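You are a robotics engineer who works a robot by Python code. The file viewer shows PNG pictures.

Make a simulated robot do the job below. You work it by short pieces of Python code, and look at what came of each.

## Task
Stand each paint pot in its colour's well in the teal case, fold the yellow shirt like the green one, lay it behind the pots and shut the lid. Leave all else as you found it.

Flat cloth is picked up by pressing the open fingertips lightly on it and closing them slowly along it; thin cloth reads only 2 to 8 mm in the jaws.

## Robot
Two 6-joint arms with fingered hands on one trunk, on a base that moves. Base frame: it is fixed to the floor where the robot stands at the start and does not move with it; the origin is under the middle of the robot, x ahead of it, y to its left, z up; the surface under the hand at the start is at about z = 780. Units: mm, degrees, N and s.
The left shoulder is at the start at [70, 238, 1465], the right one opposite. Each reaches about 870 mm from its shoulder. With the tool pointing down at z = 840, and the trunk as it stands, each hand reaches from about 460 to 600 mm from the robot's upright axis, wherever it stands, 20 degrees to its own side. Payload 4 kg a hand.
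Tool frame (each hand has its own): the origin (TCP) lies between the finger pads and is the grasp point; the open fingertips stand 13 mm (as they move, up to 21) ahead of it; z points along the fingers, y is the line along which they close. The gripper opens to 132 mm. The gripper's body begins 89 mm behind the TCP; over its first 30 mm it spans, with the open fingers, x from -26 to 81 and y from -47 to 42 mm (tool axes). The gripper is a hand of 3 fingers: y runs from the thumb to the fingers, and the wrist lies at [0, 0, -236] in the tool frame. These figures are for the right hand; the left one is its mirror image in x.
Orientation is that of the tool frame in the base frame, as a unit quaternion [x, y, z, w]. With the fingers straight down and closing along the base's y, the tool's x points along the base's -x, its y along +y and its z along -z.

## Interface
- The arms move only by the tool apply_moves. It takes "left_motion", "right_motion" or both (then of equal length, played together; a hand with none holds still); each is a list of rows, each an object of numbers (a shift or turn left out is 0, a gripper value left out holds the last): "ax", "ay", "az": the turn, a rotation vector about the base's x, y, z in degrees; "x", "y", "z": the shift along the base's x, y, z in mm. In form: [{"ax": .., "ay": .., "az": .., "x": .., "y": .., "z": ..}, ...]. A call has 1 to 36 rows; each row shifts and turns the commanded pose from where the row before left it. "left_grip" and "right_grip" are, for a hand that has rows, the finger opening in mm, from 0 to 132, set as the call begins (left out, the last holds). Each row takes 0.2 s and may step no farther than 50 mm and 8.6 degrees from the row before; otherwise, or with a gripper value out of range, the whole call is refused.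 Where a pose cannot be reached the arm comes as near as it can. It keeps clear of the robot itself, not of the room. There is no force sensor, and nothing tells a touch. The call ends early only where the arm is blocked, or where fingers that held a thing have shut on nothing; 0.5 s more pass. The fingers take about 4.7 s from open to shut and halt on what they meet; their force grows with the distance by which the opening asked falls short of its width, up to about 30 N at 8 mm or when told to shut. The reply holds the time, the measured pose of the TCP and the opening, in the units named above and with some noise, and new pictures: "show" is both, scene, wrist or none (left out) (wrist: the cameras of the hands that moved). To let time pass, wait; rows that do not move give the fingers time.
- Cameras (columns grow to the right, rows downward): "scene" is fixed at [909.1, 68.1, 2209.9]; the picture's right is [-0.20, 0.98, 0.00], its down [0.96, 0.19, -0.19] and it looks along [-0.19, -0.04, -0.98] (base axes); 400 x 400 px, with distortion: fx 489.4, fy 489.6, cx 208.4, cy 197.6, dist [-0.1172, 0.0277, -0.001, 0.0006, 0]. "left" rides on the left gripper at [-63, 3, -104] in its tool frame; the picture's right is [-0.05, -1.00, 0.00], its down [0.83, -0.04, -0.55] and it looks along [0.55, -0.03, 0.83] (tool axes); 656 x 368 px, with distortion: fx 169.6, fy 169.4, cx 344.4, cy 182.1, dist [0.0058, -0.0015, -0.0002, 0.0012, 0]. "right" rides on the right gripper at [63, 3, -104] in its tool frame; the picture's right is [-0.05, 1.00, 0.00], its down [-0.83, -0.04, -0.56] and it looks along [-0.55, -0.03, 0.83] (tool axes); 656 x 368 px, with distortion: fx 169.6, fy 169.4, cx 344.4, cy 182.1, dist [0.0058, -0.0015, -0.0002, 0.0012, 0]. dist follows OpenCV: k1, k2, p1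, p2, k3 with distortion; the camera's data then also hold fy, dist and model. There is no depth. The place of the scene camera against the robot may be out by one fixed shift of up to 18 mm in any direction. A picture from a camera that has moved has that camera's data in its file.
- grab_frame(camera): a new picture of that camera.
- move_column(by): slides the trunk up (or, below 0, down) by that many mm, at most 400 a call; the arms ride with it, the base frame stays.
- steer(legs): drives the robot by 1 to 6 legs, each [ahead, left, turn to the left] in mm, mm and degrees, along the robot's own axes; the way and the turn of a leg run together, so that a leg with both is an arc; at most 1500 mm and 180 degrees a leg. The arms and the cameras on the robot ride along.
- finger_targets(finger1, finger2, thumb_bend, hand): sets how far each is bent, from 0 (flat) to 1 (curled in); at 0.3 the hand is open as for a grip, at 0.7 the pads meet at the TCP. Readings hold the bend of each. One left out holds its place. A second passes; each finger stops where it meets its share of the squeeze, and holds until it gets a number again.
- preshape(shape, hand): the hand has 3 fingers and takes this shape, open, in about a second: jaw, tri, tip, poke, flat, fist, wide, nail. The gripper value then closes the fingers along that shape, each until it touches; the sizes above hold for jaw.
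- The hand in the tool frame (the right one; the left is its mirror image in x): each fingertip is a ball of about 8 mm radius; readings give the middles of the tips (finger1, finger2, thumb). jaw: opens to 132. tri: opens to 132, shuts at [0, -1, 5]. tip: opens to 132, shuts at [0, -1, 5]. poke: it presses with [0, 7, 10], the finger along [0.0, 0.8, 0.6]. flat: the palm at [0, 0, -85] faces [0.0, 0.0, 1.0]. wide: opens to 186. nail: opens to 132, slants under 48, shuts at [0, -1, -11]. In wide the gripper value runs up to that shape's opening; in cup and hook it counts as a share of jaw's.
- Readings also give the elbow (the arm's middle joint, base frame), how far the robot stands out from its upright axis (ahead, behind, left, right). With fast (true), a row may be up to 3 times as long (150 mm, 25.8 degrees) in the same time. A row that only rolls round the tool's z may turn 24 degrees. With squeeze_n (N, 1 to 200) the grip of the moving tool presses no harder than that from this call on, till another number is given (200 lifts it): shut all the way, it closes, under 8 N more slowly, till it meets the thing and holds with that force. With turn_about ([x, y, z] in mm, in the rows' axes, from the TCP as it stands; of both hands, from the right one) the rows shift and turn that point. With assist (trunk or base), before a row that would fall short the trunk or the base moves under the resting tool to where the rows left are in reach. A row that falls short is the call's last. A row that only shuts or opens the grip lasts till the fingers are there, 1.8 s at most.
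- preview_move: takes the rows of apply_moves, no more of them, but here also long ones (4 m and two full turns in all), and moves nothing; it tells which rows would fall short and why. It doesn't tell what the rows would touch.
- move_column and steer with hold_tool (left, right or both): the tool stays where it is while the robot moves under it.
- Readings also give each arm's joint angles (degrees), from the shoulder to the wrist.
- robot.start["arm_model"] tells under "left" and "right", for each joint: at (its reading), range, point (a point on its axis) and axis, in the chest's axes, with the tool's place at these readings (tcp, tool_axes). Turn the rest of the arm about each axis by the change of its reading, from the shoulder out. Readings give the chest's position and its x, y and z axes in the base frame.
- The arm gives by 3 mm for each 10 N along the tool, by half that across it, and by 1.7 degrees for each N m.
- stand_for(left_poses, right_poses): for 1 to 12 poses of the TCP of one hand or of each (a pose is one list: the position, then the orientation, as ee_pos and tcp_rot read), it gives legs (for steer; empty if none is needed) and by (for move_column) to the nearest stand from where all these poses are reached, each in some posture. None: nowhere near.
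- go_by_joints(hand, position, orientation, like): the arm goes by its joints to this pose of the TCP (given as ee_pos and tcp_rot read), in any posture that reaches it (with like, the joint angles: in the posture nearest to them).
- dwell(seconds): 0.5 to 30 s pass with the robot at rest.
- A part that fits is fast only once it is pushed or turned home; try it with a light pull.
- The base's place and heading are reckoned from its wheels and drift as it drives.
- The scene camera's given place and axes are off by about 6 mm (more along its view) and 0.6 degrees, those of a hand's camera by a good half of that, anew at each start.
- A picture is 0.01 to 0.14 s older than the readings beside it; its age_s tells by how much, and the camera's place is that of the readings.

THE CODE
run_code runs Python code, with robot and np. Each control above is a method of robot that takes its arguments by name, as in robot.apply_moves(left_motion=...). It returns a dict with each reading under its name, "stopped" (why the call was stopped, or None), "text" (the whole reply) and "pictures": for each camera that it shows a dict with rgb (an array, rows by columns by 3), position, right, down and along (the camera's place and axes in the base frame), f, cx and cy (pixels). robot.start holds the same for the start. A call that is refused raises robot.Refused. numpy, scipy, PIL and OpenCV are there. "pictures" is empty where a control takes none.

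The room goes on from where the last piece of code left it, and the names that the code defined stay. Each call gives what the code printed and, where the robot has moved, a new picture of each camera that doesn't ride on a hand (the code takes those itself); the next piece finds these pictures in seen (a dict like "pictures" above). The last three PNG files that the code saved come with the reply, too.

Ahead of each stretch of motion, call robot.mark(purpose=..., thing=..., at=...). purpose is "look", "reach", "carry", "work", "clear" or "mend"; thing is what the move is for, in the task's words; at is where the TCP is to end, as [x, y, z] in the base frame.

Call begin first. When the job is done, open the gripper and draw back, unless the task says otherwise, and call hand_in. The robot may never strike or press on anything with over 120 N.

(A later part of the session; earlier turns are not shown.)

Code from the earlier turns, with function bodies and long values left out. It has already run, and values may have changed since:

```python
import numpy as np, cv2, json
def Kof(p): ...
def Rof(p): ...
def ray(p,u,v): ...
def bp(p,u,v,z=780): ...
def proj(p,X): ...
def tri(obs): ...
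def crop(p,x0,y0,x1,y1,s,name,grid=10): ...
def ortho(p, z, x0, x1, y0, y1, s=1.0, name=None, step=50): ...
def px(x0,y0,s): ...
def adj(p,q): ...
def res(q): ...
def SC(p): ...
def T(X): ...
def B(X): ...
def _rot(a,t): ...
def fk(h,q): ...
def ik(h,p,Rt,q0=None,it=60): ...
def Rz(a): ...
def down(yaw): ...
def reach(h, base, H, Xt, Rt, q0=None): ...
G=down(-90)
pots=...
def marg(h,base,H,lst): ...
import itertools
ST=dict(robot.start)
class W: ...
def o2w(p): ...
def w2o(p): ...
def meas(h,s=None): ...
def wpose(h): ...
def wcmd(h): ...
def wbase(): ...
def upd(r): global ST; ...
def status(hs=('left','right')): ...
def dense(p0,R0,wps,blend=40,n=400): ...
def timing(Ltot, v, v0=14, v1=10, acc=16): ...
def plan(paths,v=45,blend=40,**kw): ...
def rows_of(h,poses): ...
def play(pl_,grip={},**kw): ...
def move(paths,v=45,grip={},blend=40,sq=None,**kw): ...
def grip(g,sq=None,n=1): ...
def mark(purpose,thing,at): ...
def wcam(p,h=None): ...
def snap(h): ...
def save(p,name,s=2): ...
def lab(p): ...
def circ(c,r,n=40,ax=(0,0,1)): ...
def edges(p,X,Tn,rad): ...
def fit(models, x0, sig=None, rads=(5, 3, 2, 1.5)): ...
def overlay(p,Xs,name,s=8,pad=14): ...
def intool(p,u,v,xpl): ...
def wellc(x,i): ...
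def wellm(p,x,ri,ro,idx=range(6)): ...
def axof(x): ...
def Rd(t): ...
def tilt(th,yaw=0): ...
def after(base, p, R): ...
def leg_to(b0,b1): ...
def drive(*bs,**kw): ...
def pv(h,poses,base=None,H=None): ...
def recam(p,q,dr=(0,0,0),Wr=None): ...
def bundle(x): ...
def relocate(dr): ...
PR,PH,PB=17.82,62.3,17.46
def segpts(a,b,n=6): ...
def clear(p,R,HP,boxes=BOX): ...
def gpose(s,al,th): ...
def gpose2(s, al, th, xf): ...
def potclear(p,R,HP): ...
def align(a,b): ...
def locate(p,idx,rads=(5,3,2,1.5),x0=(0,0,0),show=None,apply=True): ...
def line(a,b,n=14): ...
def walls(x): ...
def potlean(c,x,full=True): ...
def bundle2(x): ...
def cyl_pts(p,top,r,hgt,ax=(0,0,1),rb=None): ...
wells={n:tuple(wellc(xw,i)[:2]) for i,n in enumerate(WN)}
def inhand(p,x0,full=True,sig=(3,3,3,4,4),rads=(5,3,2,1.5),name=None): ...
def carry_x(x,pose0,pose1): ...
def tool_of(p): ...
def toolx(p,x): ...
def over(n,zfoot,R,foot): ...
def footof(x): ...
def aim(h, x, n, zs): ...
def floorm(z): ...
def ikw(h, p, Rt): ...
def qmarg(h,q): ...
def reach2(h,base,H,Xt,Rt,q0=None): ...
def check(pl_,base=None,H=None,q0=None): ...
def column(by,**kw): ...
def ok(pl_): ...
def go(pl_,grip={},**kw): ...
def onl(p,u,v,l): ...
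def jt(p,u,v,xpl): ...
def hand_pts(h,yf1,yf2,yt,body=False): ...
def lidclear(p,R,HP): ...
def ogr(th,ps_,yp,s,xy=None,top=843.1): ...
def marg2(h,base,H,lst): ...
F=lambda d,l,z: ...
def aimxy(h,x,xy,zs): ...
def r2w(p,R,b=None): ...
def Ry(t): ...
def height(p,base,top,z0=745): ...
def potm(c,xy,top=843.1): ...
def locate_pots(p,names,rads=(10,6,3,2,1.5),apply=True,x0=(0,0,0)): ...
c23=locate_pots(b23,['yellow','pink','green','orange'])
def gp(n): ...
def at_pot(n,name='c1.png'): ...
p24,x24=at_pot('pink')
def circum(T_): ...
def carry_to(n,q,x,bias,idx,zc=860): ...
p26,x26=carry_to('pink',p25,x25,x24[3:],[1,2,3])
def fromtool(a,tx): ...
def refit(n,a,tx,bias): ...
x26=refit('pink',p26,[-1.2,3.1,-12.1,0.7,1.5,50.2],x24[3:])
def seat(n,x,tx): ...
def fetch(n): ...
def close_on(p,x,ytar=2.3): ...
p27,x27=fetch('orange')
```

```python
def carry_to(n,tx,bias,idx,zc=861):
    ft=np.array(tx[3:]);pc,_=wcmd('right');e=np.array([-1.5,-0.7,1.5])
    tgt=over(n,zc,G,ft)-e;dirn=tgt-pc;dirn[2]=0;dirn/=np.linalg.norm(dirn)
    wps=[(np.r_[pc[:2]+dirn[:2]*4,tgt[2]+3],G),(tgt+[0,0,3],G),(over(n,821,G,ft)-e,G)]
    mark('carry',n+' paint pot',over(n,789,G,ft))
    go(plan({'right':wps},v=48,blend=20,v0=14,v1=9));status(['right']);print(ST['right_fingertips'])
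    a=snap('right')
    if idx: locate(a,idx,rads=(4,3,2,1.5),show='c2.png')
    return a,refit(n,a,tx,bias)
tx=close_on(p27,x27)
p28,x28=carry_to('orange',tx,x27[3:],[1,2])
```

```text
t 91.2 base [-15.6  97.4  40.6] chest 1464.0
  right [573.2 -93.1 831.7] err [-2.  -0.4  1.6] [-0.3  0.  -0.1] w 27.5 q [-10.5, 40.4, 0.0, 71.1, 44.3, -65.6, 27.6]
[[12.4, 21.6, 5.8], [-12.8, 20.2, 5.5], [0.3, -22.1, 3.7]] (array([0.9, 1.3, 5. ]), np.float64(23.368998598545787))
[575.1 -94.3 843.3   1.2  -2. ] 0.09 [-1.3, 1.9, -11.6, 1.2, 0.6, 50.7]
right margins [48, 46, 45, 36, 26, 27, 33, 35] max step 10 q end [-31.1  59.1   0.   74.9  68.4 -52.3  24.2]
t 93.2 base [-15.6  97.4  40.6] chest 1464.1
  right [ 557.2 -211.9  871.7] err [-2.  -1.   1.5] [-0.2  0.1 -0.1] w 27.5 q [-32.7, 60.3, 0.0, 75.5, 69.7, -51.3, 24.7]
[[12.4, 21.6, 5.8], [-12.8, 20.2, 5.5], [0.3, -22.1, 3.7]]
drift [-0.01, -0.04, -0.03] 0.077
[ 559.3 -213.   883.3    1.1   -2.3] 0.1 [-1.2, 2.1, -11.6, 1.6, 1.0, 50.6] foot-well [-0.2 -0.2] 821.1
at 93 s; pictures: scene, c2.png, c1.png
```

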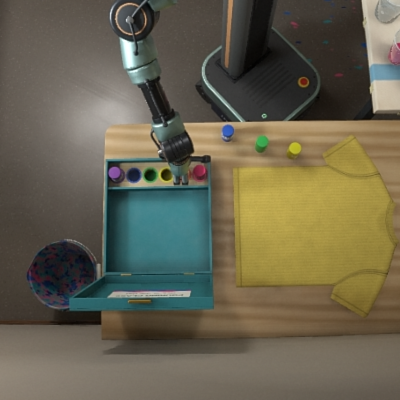

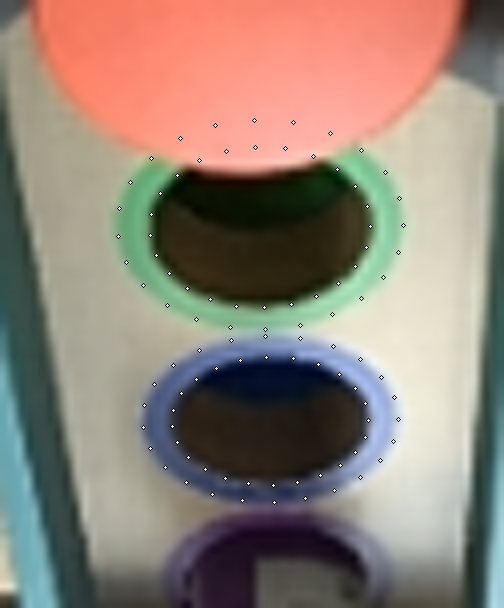

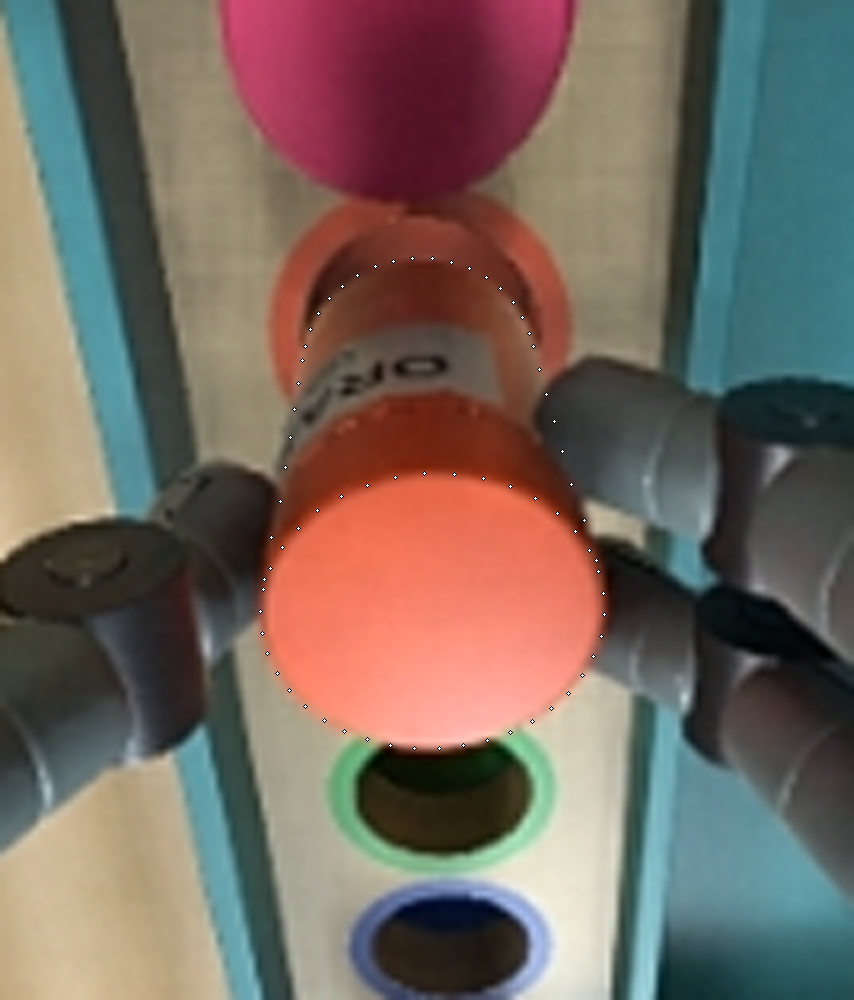

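```python
def seat(n,x,tx):
    e0=wpose('right')[0]-wcmd('right')[0];f=footof(x);off=np.linalg.norm(f[:2]-wells[n])
    wp=aim('right',x,n,(f[2]-(2 if off>2.5 else 6),812,802))
    play(plan({'right':wp},v=8,v0=7,v1=5,blend=2));e1=wpose('right')[0]-wcmd('right')[0]
    a=snap('right');x2,e=fit(lambda y:[potlean(a,np.r_[y,0,0],False)],fromtool(a,tx)[:3],rads=(2.2,1.5,1.2))
    t=toolx(a,np.r_[x2,0,0])[:3];print('entered: dz err',round(e1[2]-e0[2],1),'top in tool',t,'top-well',x2[:2]-wells[n],round(x2[2],1))
    if e1[2]-e0[2]>1.3 or abs(t[2]-tx[2])>2.0:
        overlay(a,[potlean(a,np.r_[x2,0,0],False)[1][:40]],'c1.png',8,pad=40);raise RuntimeError('caught on the rim?')
    pc,Rc=wcmd('right')
    play(plan({'right':[(pc+[0,0,-12.6],Rc)]},v=8,v0=8,v1=4));status(['right'])
    mark('clear',n+' paint pot',pc+[0,0,40])
    grip({'right':37});a=snap('right')
    x3,e=fit(lambda y:[potlean(a,np.r_[y,0,0],False)],[*wells[n],851],rads=(3,2,1.5));print('seated top',x3,'off',x3[:2]-wells[n],ST['right_fingertips'])
    overlay(a,[potlean(a,np.r_[x3,0,0],False)[1][:40]],'c3.png',6,pad=50)
    assert abs(x3[2]-850.5)<3.5
seat('orange',x28,tx)
p29,x29=fetch('yellow')
```

```text
entered: dz err 0.2 top in tool [-1.8, 1.9, -10.8] top-well [ 0.3 -2.3] 863.7
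t 95.5 base [-15.5  97.6  40.5] chest 1464.1
  right [ 556.2 -210.9  840.4] err [-2.2 -1.   1.9] [-0.2 -0.  -0.1] w 27.5 q [-26.5, 53.0, 0.0, 70.0, 61.8, -52.1, 22.0]
seated top [ 558.1 -212.5  850.2] off [-0.2 -2.2] [[12.1, 24.7, 5.0], [-12.0, 25.7, 6.7], [-0.6, -26.4, 3.0]]
right margins [38, 34, 36, 40, 45, 39, 33, 29, 23, 20, 19, 19] max step 8 q end [ -0.6  10.1   0.   80.5  10.3 -80.2  38.8]
t 99.8 base [-15.5  97.6  40.5] chest 1464.1
  right [490.2 124.  831.5] err [-1.2 -1.2  1.4] [-0.4 -0.3 -0.2] w 54.9 q [-1.5, 10.8, 0.0, 81.9, 10.5, -80.5, 39.4]
yellow [491.4 124.5 842.5   0.1  -1.5] 0.1 [0.5, 1.2, -11.0, 2.4, 0.9, 51.3] [[11.7, 35.8, 5.4], [-11.1, 35.5, 6.0], [-0.6, -37.3, 3.8]]
at 100 s; pictures: scene, c3.png, c1.png
```

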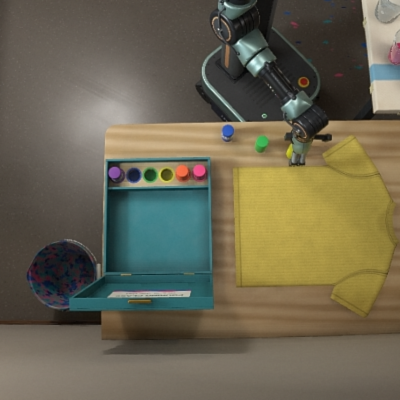

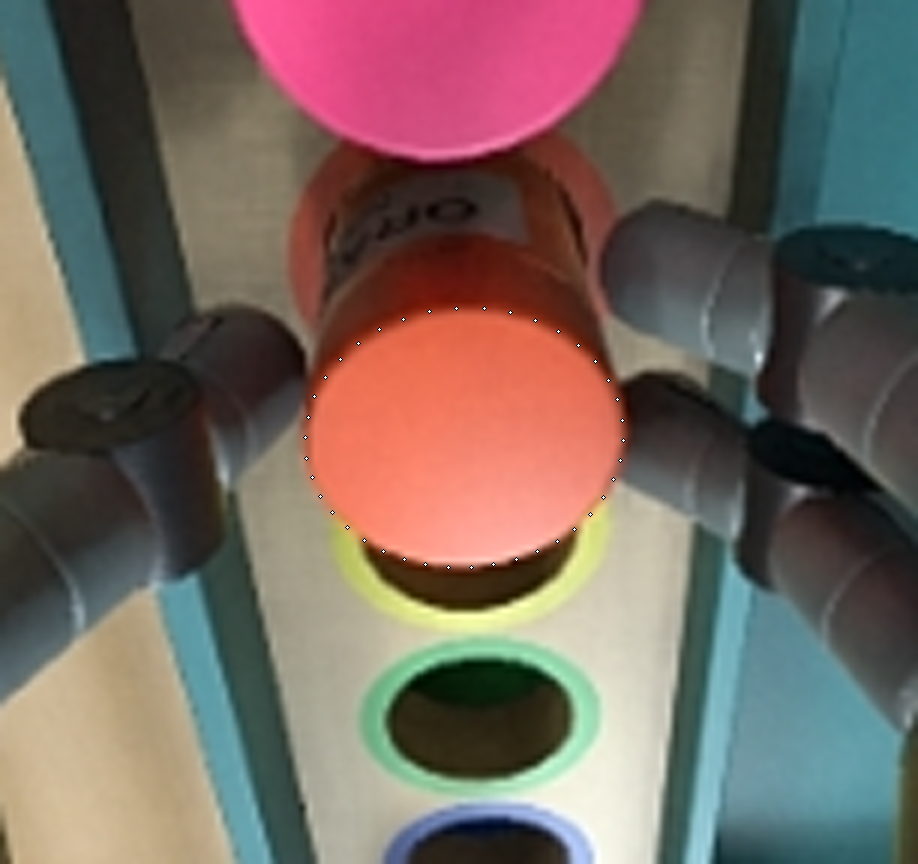

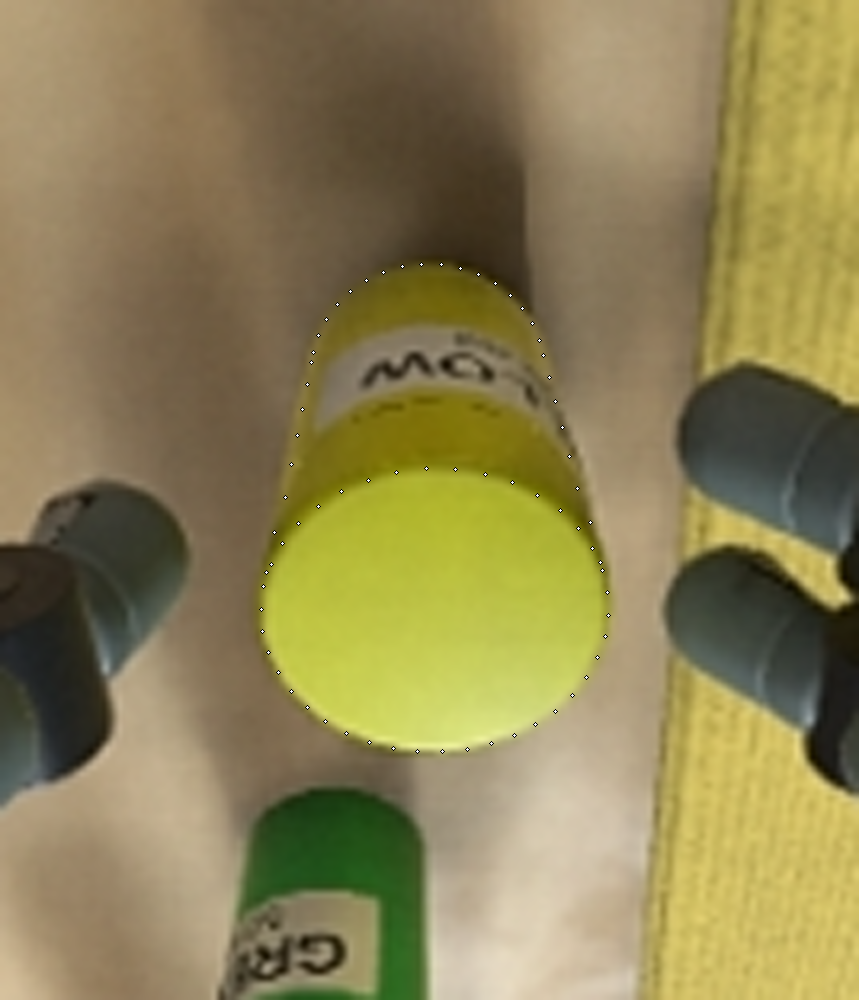

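```python
tx=close_on(p29,x29)
p30,x30=carry_to('yellow',tx,x29[3:],None)
_=locate(p30,[1],rads=(3,2,1.5),apply=False)
```

```text
t 101.7 base [-15.5  97.6  40.5] chest 1464.1
  right [488.9 125.3 831.1] err [-1.5 -1.4  0.8] [-0.4 -0.3 -0.2] w 28.3 q [-1.5, 10.5, 0.0, 82.0, 10.3, -80.5, 39.4]
[[12.1, 20.9, 5.1], [-11.6, 21.3, 5.4], [-0.4, -22.1, 3.6]] (array([-0.1,  1.1,  4.7]), np.float64(23.228013067073007))
[491.  124.5 842.9   0.8  -1.1] 0.09 [-0.9, 2.1, -11.8, 0.6, 1.0, 50.5]
right margins [19, 21, 21, 23, 28, 35, 41, 34, 27, 19, 14, 21, 29, 31] max step 12 q end [-34.6  61.6   0.   68.7  77.6 -48.   15.1]
t 105.1 base [-15.5  97.6  40.5] chest 1464.1
  right [ 557.  -262.6  871.3] err [-1.7 -2.4  1.3] [-0.3 -0.1 -0. ] w 28.1 q [-36.3, 62.8, 0.0, 69.2, 78.9, -46.8, 15.3]
[[12.1, 20.9, 5.1], [-11.6, 21.3, 5.4], [-0.4, -22.1, 3.6]]
[ 559.2 -263.   883.3    0.9   -0.8] 0.1 [-0.5, 2.2, -12.0, 0.7, 1.1, 50.3] foot-well [ 0.  -1.9] 821.0
drift [-0.12, 0.03, -0.0] 0.082
at 105 s; pictures: scene, c1.png
```

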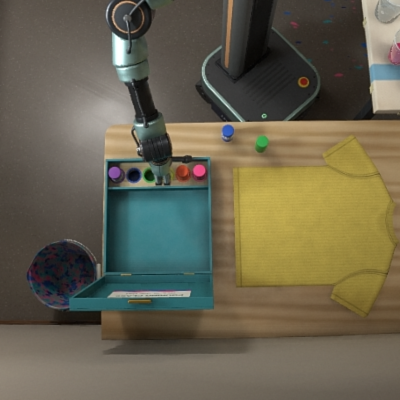

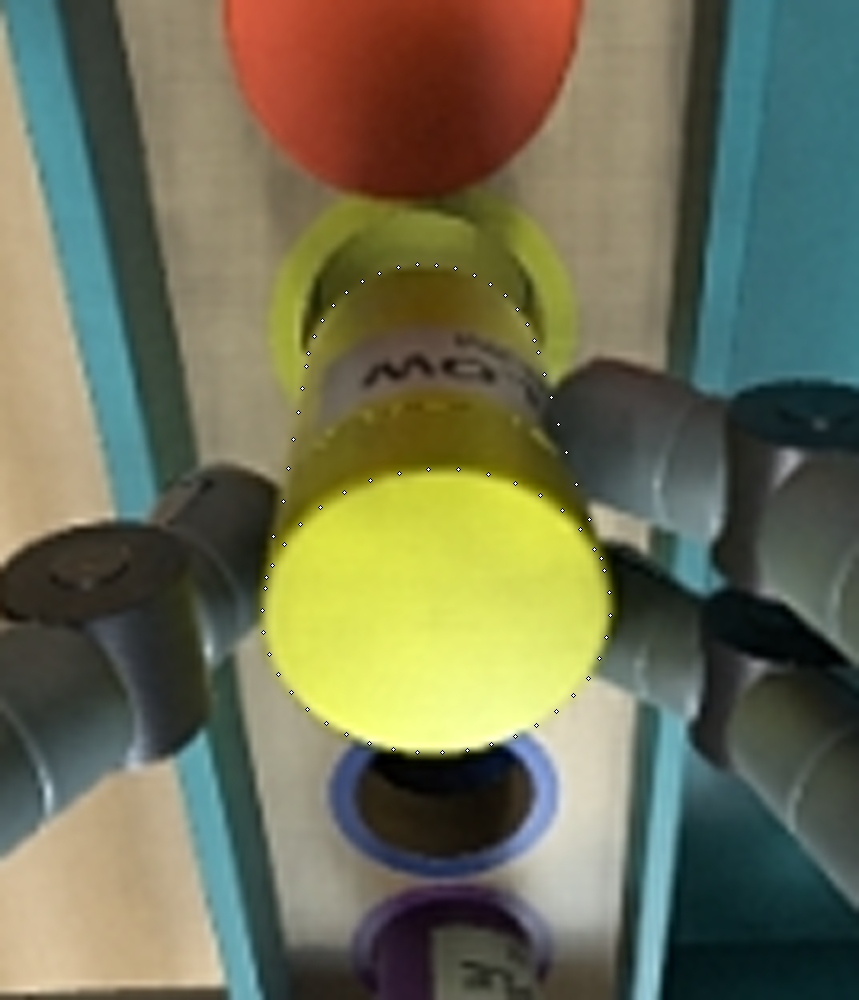

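```python
seat('yellow',x30,tx)
p31,x31=fetch('green')
t=toolx(p31,x31);assert abs(t[0])<5 and abs(t[1]-2)<6
tx=close_on(p31,x31);assert 25<ST['right_width']<32
p32,x32=carry_to('green',tx,x31[3:],None)
```

```text
entered: dz err 0.4 top in tool [-0.8, 2.1, -11.1] top-well [ 1.  -0.9] 863.8
t 108.1 base [-15.5  97.6  40.5] chest 1464.1
  right [ 556.8 -259.6  840.4] err [-1.2 -0.7  2. ] [-0.2 -0.2 -0.1] w 28.1 q [-28.5, 55.5, 0.0, 62.0, 73.9, -48.1, 9.7]
seated top [ 558.2 -260.4  850.3] off [-0.  -0.2] [[12.5, 25.9, 5.1], [-11.3, 25.7, 5.6], [0.1, -27.0, 4.1]]
right margins [36, 29, 28, 30, 34, 38, 40, 34, 34, 32, 31] max step 10 q end [-14.9  22.    0.   90.8  21.9 -76.   40.8]
t 112.0 base [-15.5  97.6  40.5] chest 1464.1
  right [467.4  27.7 832.5] err [-1.3 -0.8  2.4] [-0.3 -0.1 -0.1] w 55.6 q [-15.5, 22.8, 0.0, 91.8, 22.3, -76.3, 41.5]
green [468.9  27.3 842.6   0.1  -1.4] 0.11 [-0.5, 1.5, -10.1, 1.4, 1.3, 52.2] [[11.5, 35.7, 4.7], [-10.9, 35.6, 6.2], [0.1, -37.2, 3.5]]
t 113.8 base [-15.5  97.6  40.5] chest 1464.1
  right [467.2  27.5 832. ] err [-1.5 -1.   1.9] [-0.3 -0.1 -0.1] w 29.0 q [-15.6, 22.8, 0.0, 91.7, 22.2, -76.2, 41.5]
[[11.9, 21.8, 5.0], [-12.2, 20.4, 5.1], [-0.3, -22.8, 4.0]] (array([1. , 0.8, 4.7]), np.float64(23.64246361732703))
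[469.2  27.  842.8   0.8  -1.2] 0.07 [-0.5, 2.0, -10.8, 1.1, 1.0, 51.5]
right margins [32, 33, 30, 37, 34, 27, 18, 8, 0, 6, 19, 27, 31] max step 20 q end [-35.5  62.4   0.   60.3  86.7 -46.4   3.2]
right hand would fall short: row 9 (row 9: joint 1 at its end (1 is at the shoulder); short by 47.0 mm and 0.0 degrees; another posture of the arm reaches the last pose; with assist the robot looks for a place from which the rows are in reach)
right fingertips at the last pose, as now bent (base frame): [[633.0, -170.0, 868.0], [637.0, -194.0, 868.0], [591.0, -192.0, 868.0]]
Traceback (most recent call last):
  File "code73", line 6, in <module>
    p32,x32=carry_to('green',tx,x31[3:],None)
            ~~~~~~~~^^^^^^^^^^^^^^^^^^^^^^^^^
  File "code70", line 7, in carry_to
    go(plan({'right':wps},v=48,blend=20,v0=14,v1=9));status(['right']);print(ST['right_fingertips'])
    ~~^^^^^^^^^^^^^^^^^^^^^^^^^^^^^^^^^^^^^^^^^^^^^^
  File "code48", line 10, in go
    if not ok(pl_): raise RuntimeError('preview fails; nothing moved')
                    ^^^^^^^^^^^^^^^^^^^^^^^^^^^^^^^^^^^^^^^^^^^^^^^^^^
RuntimeError: preview fails; nothing moved
at 114 s; pictures: scene, c3.png, c1.png
```

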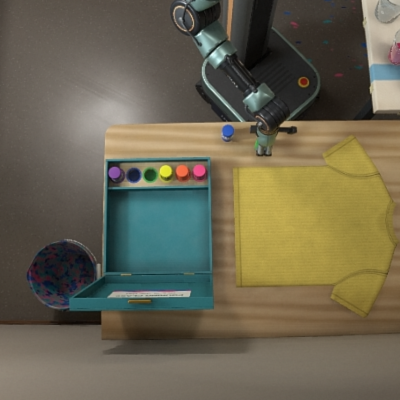

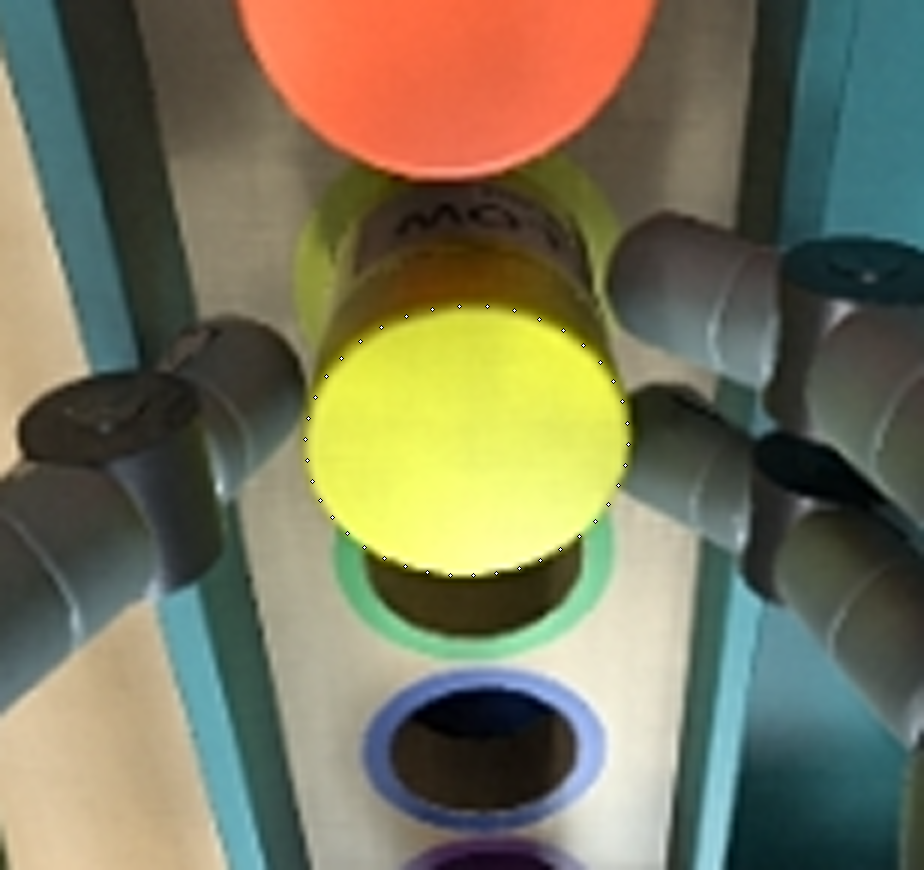

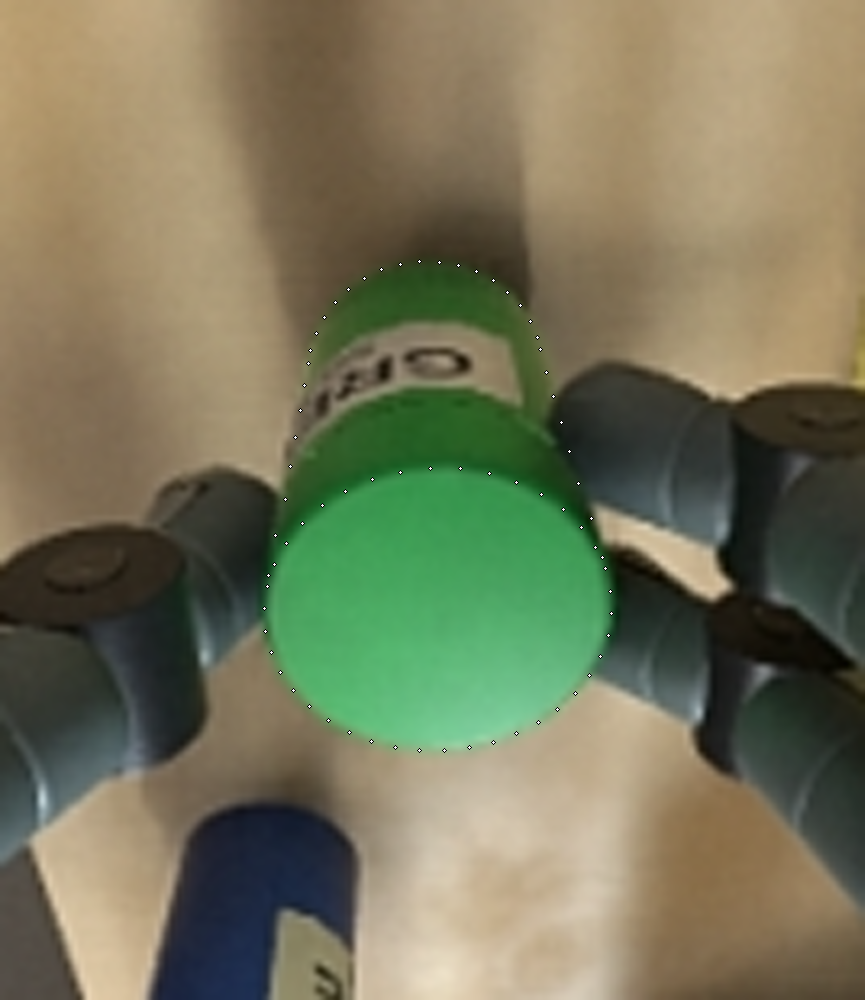

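```python
def carry_round(n,tx,bias):
    ft=np.array(tx[3:]);pc,_=wcmd('right');e=np.array([-1.5,-1.5,1.5]);z=846+ft[2];wl=wells[n]
    wps=[(np.r_[pc[:2]+[8,-4],z],G),((618,-135,z),G),((622,wl[1]+25,z),G),(over(n,843,G,ft)-e,G),(over(n,821,G,ft)-e,G)]
    pl_=plan({'right':wps},v=48,blend=45,v0=14,v1=9)
    dense_=dense(*wcmd('right'),wps,45)[1]
    others=[wells[k] for k in SEATED]+([pots['blue']] if n!='blue' else [])
    print('min gap to pots',min(np.linalg.norm(dense_[:,:2]+[1,1]-o,axis=1).min() for o in others)-35.5)
    ftz=dense_[:,2]-ft[2];m=(np.abs(dense_[:,1]+132)<24)&(dense_[:,0]>490)|(np.abs(dense_[:,0]-516)<24)&(dense_[:,1]<-108);print('foot over wall',ftz[m].min(),'over divider',ftz[(np.abs(dense_[:,0]-599)<22)&(dense_[:,1]<-130)].min())
    mark('carry',n+' paint pot',over(n,789,G,ft))
    go(pl_);status(['right']);print(ST['right_fingertips'])
    a=snap('right');return a,refit(n,a,tx,bias)
SEATED=['purple','pink','orange','yellow']
ft=np.array(tx[3:]);z=846+ft[2]
for n in ('green','blue'):
    wl=wells[n];wps=[(np.r_[wcmd('right')[0][:2]+[8,-4],z],G),((618,-135,z),G),((622,wl[1]+25,z),G),(over(n,843,G,ft),G),(over(n,821,G,ft),G)]
    pl_=plan({'right':wps},v=48,blend=45,v0=14,v1=9);check(pl_);print(ok(pl_))
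    d_=dense(*wcmd('right'),wps,45)[1];print(min(np.linalg.norm(d_[:,:2]+[1,1]-wells[k],axis=1).min() for k in SEATED+(['green'] if n=='blue' else []))-35.5)
```

```text
right margins [32, 33, 33, 38, 42, 45, 48, 50, 47, 42, 36, 24, 26, 29] max step 12 q end [-36.6  62.9   0.   60.9  87.5 -45.8   3.4]
True
10.922804086489869
right margins [32, 33, 33, 38, 42, 45, 48, 50, 47, 41, 31, 32, 27, 30, 33] max step 12 q end [-32.8  61.4   0.   48.9  93.9 -47.8 -10.6]
True
10.930911661130573
at 114 s; pictures: scene
```

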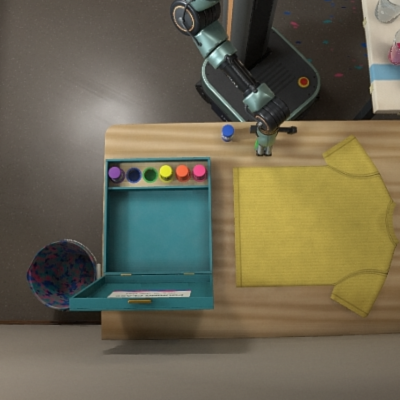

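```python
def carry_round(n,tx,bias,via=()):
    ft=np.array(tx[3:]);pc,_=wcmd('right');e=np.array([-1.5,-1.5,1.5]);z=846+ft[2];wl=wells[n]
    wps=[(np.r_[pc[:2]+[8,-2],z],G)]+[((*v,z),G) for v in via]+[((620,-125,z),G),((626,wl[1]+4,z),G),(over(n,843,G,ft)-e,G),(over(n,821,G,ft)-e,G)]
    pl_=plan({'right':wps},v=46,blend=45,v0=14,v1=9)
    P_=np.array([pc]+[p for p,R in pl_['right']]);dense_=np.concatenate([segpts(a,b_,10) for a,b_ in zip(P_,P_[1:])])
    others=[wells[k] for k in SEATED]+([pots['blue']] if n!='blue' else [])
    gap=min(np.linalg.norm(dense_[:,:2]+[1,1]-o,axis=1).min() for o in others)-35.5
    ftz=dense_[:,2]-ft[2];m=(np.abs(dense_[:,1]+132)<24)&(dense_[:,0]>490)|(np.abs(dense_[:,0]-516)<24)&(dense_[:,1]<-108)
    zw,zd=ftz[m].min(),ftz[(np.abs(dense_[:,0]-599)<22)&(dense_[:,1]<-130)].min();print('gap',gap,'foot over wall',zw,'over divider',zd);assert gap>11 and zw>842 and zd>833
    mark('carry',n+' paint pot',over(n,789,G,ft))
    go(pl_);status(['right']);print(ST['right_fingertips'])
    a=snap('right');return a,refit(n,a,tx,bias)
p32,x32=carry_round('green',tx,x31[3:])
```

```text
gap 13.0742072911234 foot over wall 846.0 over divider 842.6526219986198
right margins [32, 33, 32, 37, 41, 44, 46, 49, 49, 44, 37, 38, 25, 27, 30] max step 13 q end [-35.5  62.4   0.   60.4  86.6 -46.4   3.4]
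t 117.3 base [-15.5  97.6  40.5] chest 1464.1
  right [ 557.5 -311.1  872.5] err [-1.2 -1.2  1.5] [-0.3  0.  -0.1] w 29.0 q [-37.1, 63.4, 0.0, 61.0, 87.9, -45.4, 3.6]
[[12.0, 21.0, 5.3], [-12.2, 20.4, 5.1], [0.6, -21.6, 3.6]]
[ 559.7 -311.7  883.5    0.8   -1.3] 0.08 [-0.6, 2.2, -11.0, 1.1, 1.4, 51.2] foot-well [0.7 0. ] 821.2
at 117 s; pictures: scene, c1.png
```

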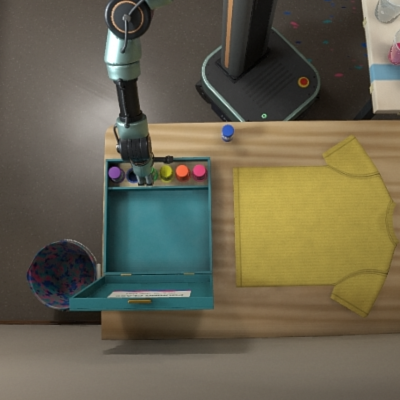

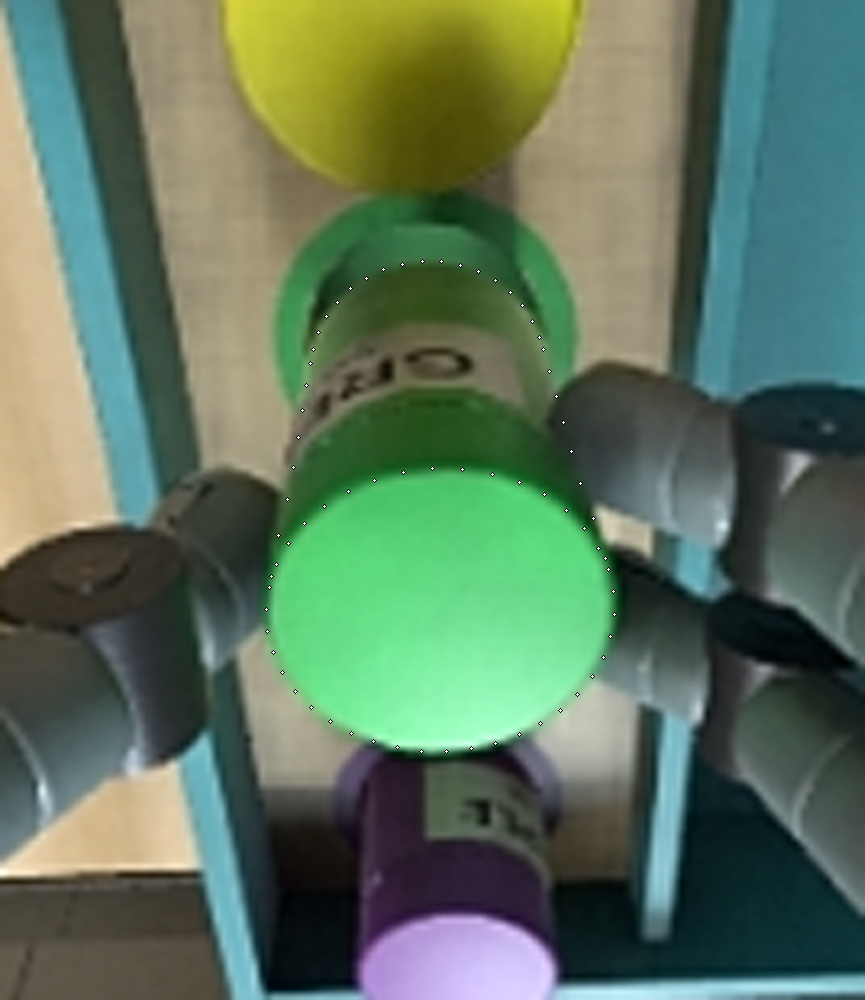

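```python
seat('green',x32,tx);SEATED.append('green')
def fetch(n,via=(),zt=876):
    pc,_=wcmd('right');e=np.array([-1.3,-0.8,1.7]);g=gp(n)-e+[-.8,0,0]
    mark('reach',n+' paint pot',g)
    go(plan({'right':[(np.r_[pc[:2]+[1.5,0],zt],G)]+[((*v,zt),G) for v in via]+[(np.r_[g[:2],zt],G),(g,G)]},v=48,blend=16,v0=14,v1=9),{'right':56});status(['right'])
    return at_pot(n)
pc,_=wcmd('right');g=gp('blue')
for via in ((),((545,-170),)):
    pl_=plan({'right':[(np.r_[pc[:2]+[1.5,0],876],G)]+[((*v,876),G) for v in via]+[(np.r_[g[:2],876],G),(g,G)]},v=48,blend=16);check(pl_);print(ok(pl_))
```

```text
entered: dz err 0.3 top in tool [-1.0, 2.2, -10.2] top-well [ 0.1 -0.8] 863.8
t 119.1 base [-15.5  97.6  40.5] chest 1464.1
  right [ 555.8 -311.1  840.9] err [-1.6 -1.2  1.8] [-0.4 -0.  -0.1] w 29.0 q [-28.0, 56.2, 0.0, 53.0, 81.1, -47.1, -1.4]
seated top [ 558.3 -312.3  849.8] off [ 0.2 -2.1] [[11.7, 26.7, 4.3], [-12.3, 25.9, 4.7], [-1.2, -27.0, 3.2]]
right margins [36, 28, 21, 19, 20, 22, 26, 30, 32, 33] max step 13 q end [-32.6  36.2   0.   97.4  33.8 -63.6  45.4]
True
right margins [36, 29, 28, 30, 33, 31, 29, 28, 30, 32, 33] max step 10 q end [-32.6  36.2   0.   97.4  33.8 -63.6  45.4]
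True
at 120 s; pictures: scene, c3.png
```

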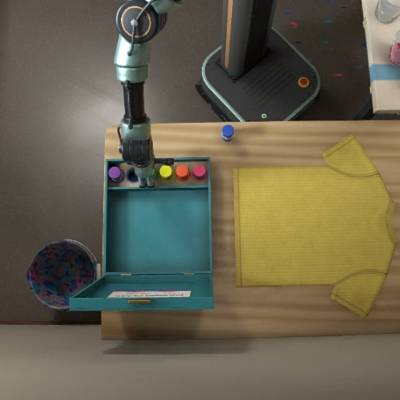

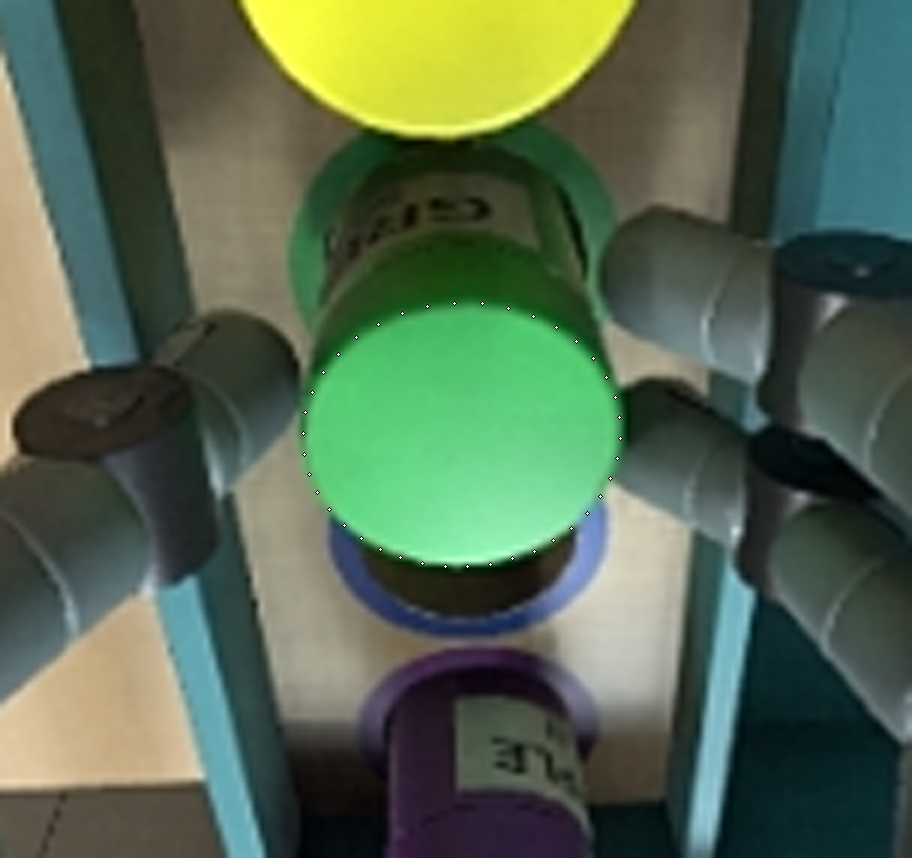

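```python
p33,x33=fetch('blue',zt=882)
t=toolx(p33,x33);assert abs(t[0])<5 and abs(t[1]-2)<6
tx=close_on(p33,x33);assert 25<ST['right_width']<32
p34,x34=carry_round('blue',tx,x33[3:],via=((575,-88),))
```

```text
right margins [36, 28, 20, 17, 17, 19, 23, 27, 31, 33, 34] max step 13 q end [-32.3  35.8   0.   96.9  33.6 -63.6  45.1]
t 123.6 base [-15.5  97.6  40.5] chest 1464.1
  right [430.9 -73.9 831.3] err [-1.2 -1.   1.5] [-0.2 -0.3 -0.1] w 54.7 q [-33.3, 36.8, 0.0, 97.7, 33.8, -62.9, 46.1]
blue [433.  -74.7 842.7   0.1  -1.2] 0.13 [-0.8, 2.1, -11.4, 0.7, 1.7, 50.9] [[11.5, 35.7, 5.4], [-12.5, 34.7, 5.4], [0.1, -37.1, 3.9]]
t 125.3 base [-15.5  97.6  40.5] chest 1464.1
  right [430.8 -74.2 831.2] err [-1.3 -1.3  1.4] [-0.2 -0.3 -0.1] w 27.5 q [-33.3, 36.8, 0.0, 97.6, 33.8, -62.9, 46.1]
[[12.5, 21.6, 5.3], [-12.1, 21.0, 5.6], [0.3, -22.7, 4.1]] (array([0.7, 1. , 5. ]), np.float64(23.724519637369074))
[432.7 -74.9 842.5   1.   -1.3] 0.07 [-0.7, 2.0, -11.3, 0.9, 0.6, 51.0]
gap 12.897239560445804 foot over wall 846.0 over divider 842.5841757095387
right margins [32, 30, 29, 35, 43, 45, 46, 50, 49, 43, 34, 22, 27, 29, 31, 33] max step 15 q end [-31.4  60.8   0.   48.2  92.7 -48.3 -10.7]
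t 129.6 base [-15.5  97.6  40.5] chest 1464.1
  right [ 557.5 -361.1  872.5] err [-1.5 -1.5  2. ] [-0.2 -0.1 -0.2] w 27.7 q [-33.0, 61.6, 0.0, 48.6, 94.4, -47.6, -10.8]
[[12.8, 21.0, 5.4], [-12.1, 21.0, 5.6], [0.3, -22.7, 4.1]]
[ 559.6 -361.9  884.     1.    -2.1] 0.1 [-0.8, 2.1, -11.5, 1.7, 0.8, 50.7] foot-well [0.3 0.6] 821.8
at 130 s; pictures: scene, c1.png
```

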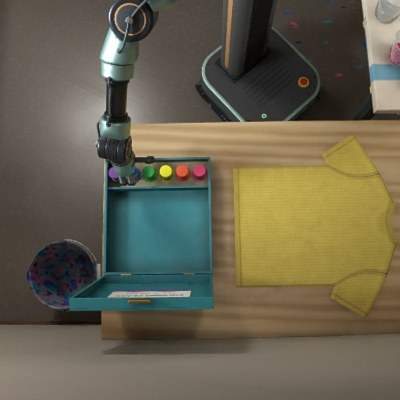

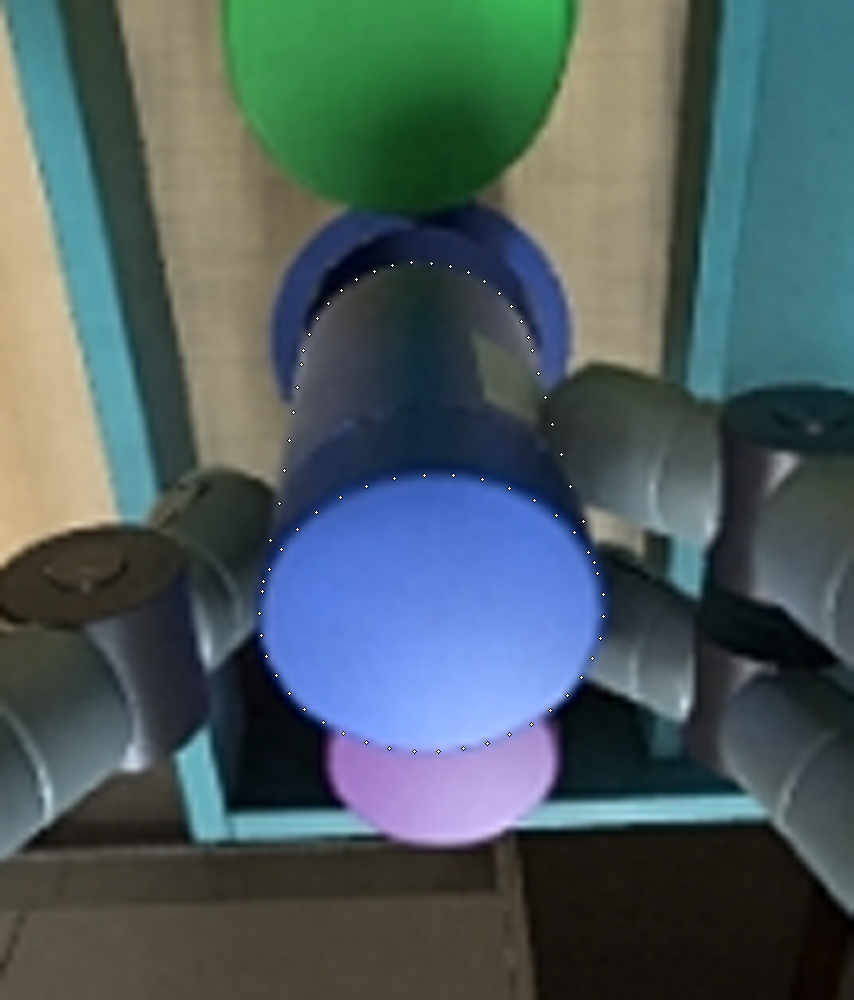

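```python
seat('blue',x34,tx);SEATED.append('blue')
s35=snap('scene')
ortho(s35,783,380,1060,-140,480,1.5,'c1.png')
ortho(c23,783,380,1060,-140,780,1.3,'c2.png')
```

```text
entered: dz err -0.7 top in tool [-1.1, 1.9, -10.9] top-well [-0. -1.] 862.9
t 131.7 base [-15.5  97.6  40.5] chest 1464.1
  right [ 556.  -360.5  840.1] err [-1.9 -1.   2. ] [-0.1  0.2 -0.1] w 27.7 q [-22.5, 55.1, 0.0, 39.2, 86.2, -48.3, -15.5]
seated top [ 557.7 -361.5  849.9] off [-0.4 -1.3] [[11.9, 26.4, 5.5], [-12.2, 26.5, 6.7], [-0.6, -26.8, 3.9]]
at 133 s; pictures: scene, c3.png, c1.png, c2.png
```

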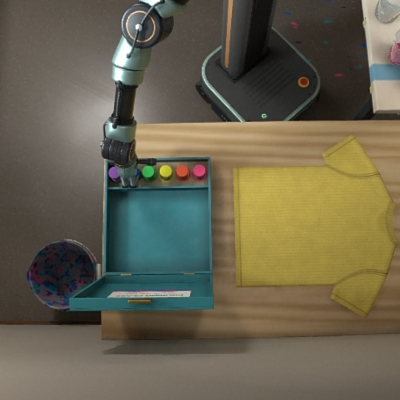

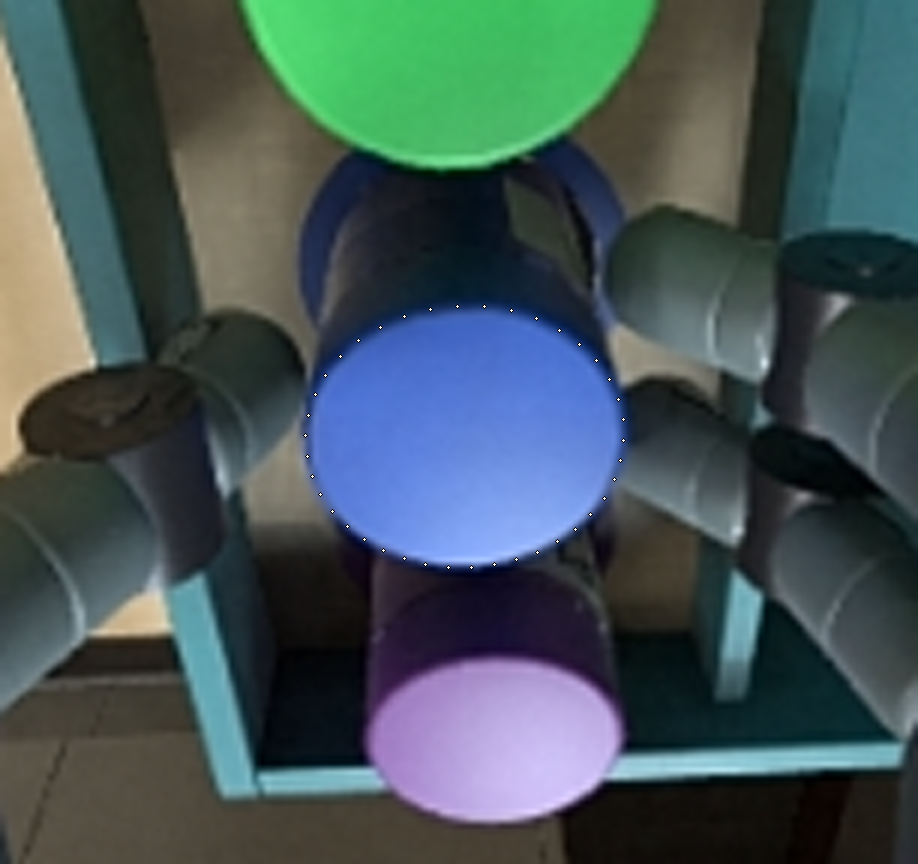

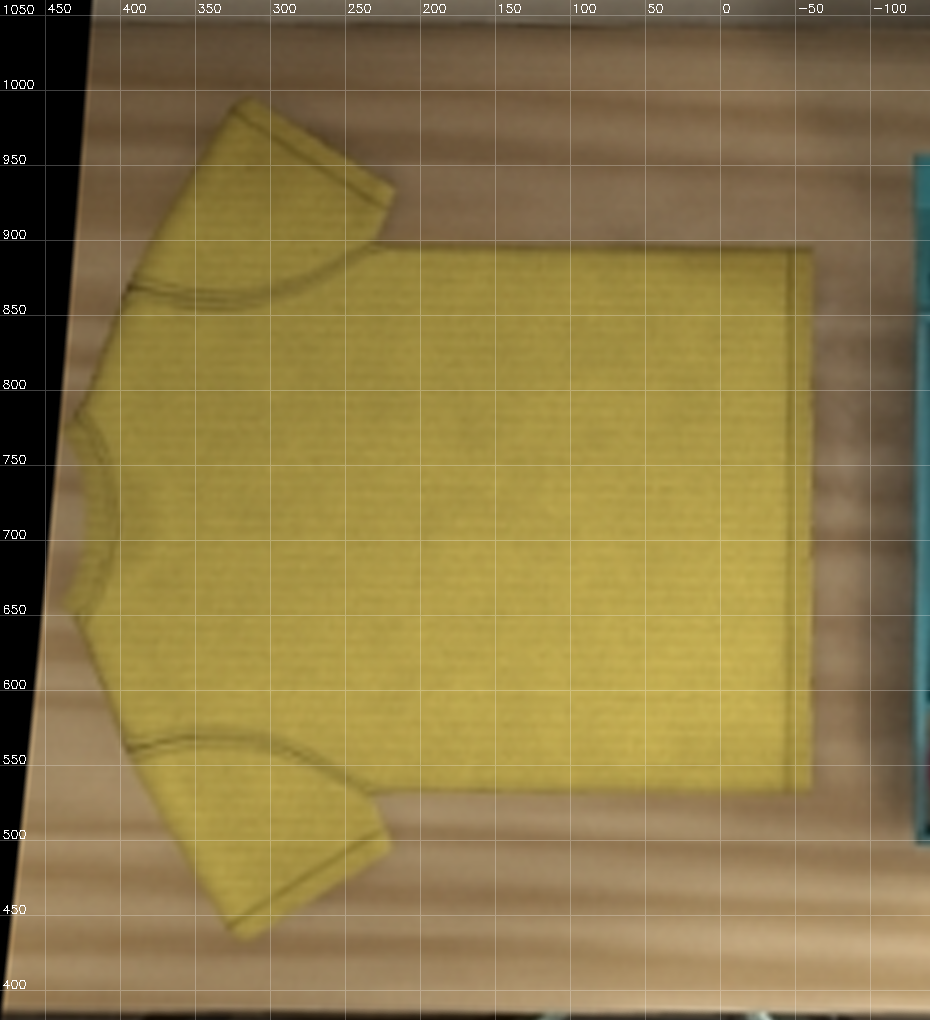

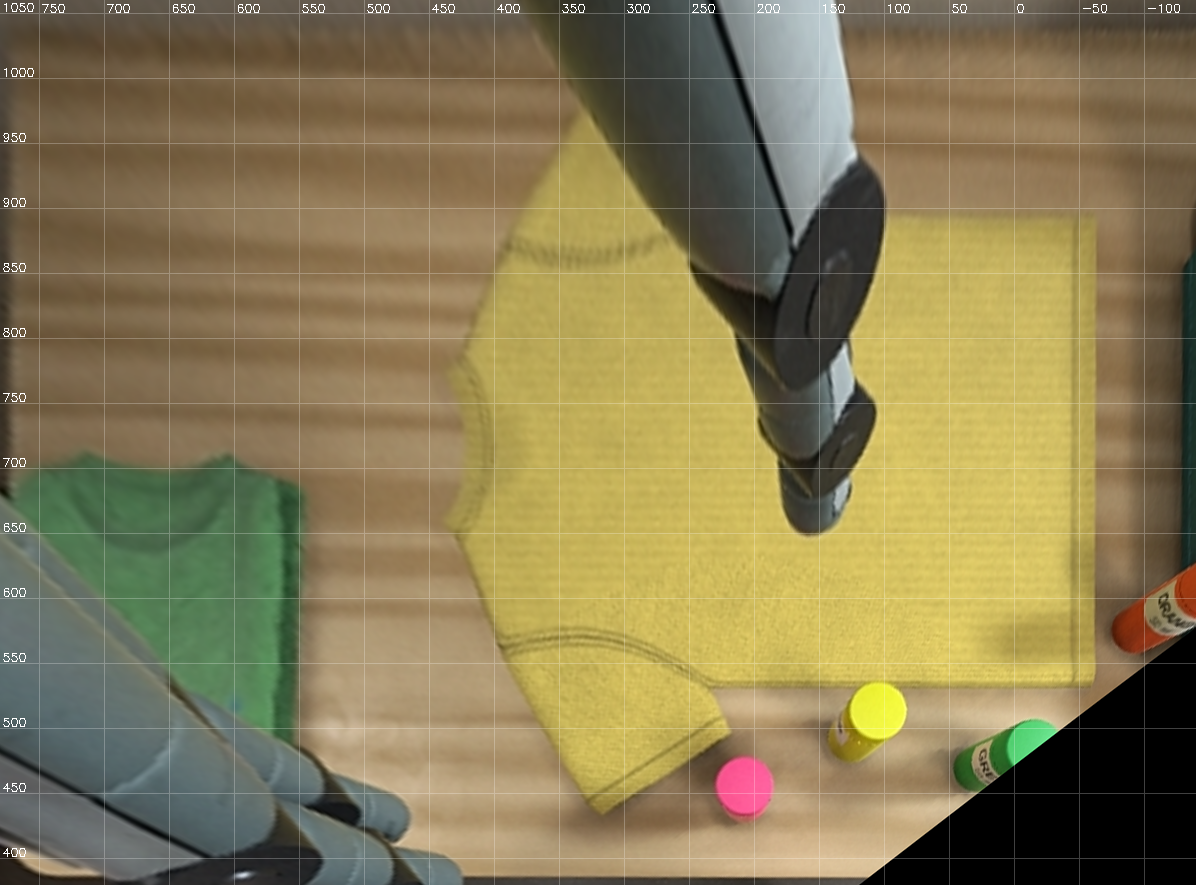

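```python
ZC=794.0   # TCP height with the tips on the table
def ori(yaw,pitch=0,side=0):
    # pitch>0: wrist leans away from the robot (+d); side>0: wrist leans left (+l)
    return Ry(pitch)@Rd(-side)@down(yaw)
print(-ori(0,30,0)[:,2],-ori(0,0,30)[:,2])
F1R=[((546,-27,ZC+40),ori(0)),((546,-27,ZC),ori(0)),((605,-20,845),ori(0,18,-8)),((660,-20,812),ori(0,40,-8))]
def F1L(s): return [((475,309,ZC+40),ori(-104,0,s)),((475,309,ZC),ori(-104,0,s)),((497,303,ZC),ori(-104,0,s)),((605,303,895),ori(-100,10,12)),((725,303,812),ori(-95,28,12))]
for s in (0,5):
    out=[]
    for d,l,a,H in itertools.product((200,230,260,290),(110,130,150,170),(-8,0,8,16),(1340,1380,1420)):
        m1=marg2('left',(d,l,a),H,F1L(s))
        if m1<-3: continue
        m2=marg2('right',(d,l,a),H,F1R);out.append((round(float(min(m1,m2)),1),round(float(m1)),round(float(m2)),d,l,a,H))
    print(s,sorted(out)[::-1][:8])
```

```text
[ 0.5 -0.   0.9] [-0.   0.5  0.9]
0 [(-16.4, -3, -16, 290, 110, 0, 1420), (-17.5, 0, -17, 260, 130, -8, 1420), (-18.9, -2, -19, 290, 130, -8, 1420), (-20.4, 0, -20, 230, 130, -8, 1380), (-21.5, 6, -21, 260, 110, -8, 1420), (-22.5, -3, -23, 260, 130, -8, 1380), (-23.2, 4, -23, 290, 110, -8, 1420), (-24.6, 4, -25, 230, 110, -8, 1380)]
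5 [(-11.6, -3, -12, 290, 130, 0, 1420), (-13.4, 0, -13, 260, 150, -8, 1420), (-14.4, -2, -14, 290, 150, -8, 1420), (-15.9, 0, -16, 230, 150, -8, 1380), (-16.4, 3, -16, 290, 110, 0, 1420), (-17.5, 6, -17, 260, 130, -8, 1420), (-17.6, -2, -18, 260, 150, -8, 1380), (-18.9, 4, -19, 290, 130, -8, 1420)]
at 133 s; pictures: none, as the robot has not moved
```

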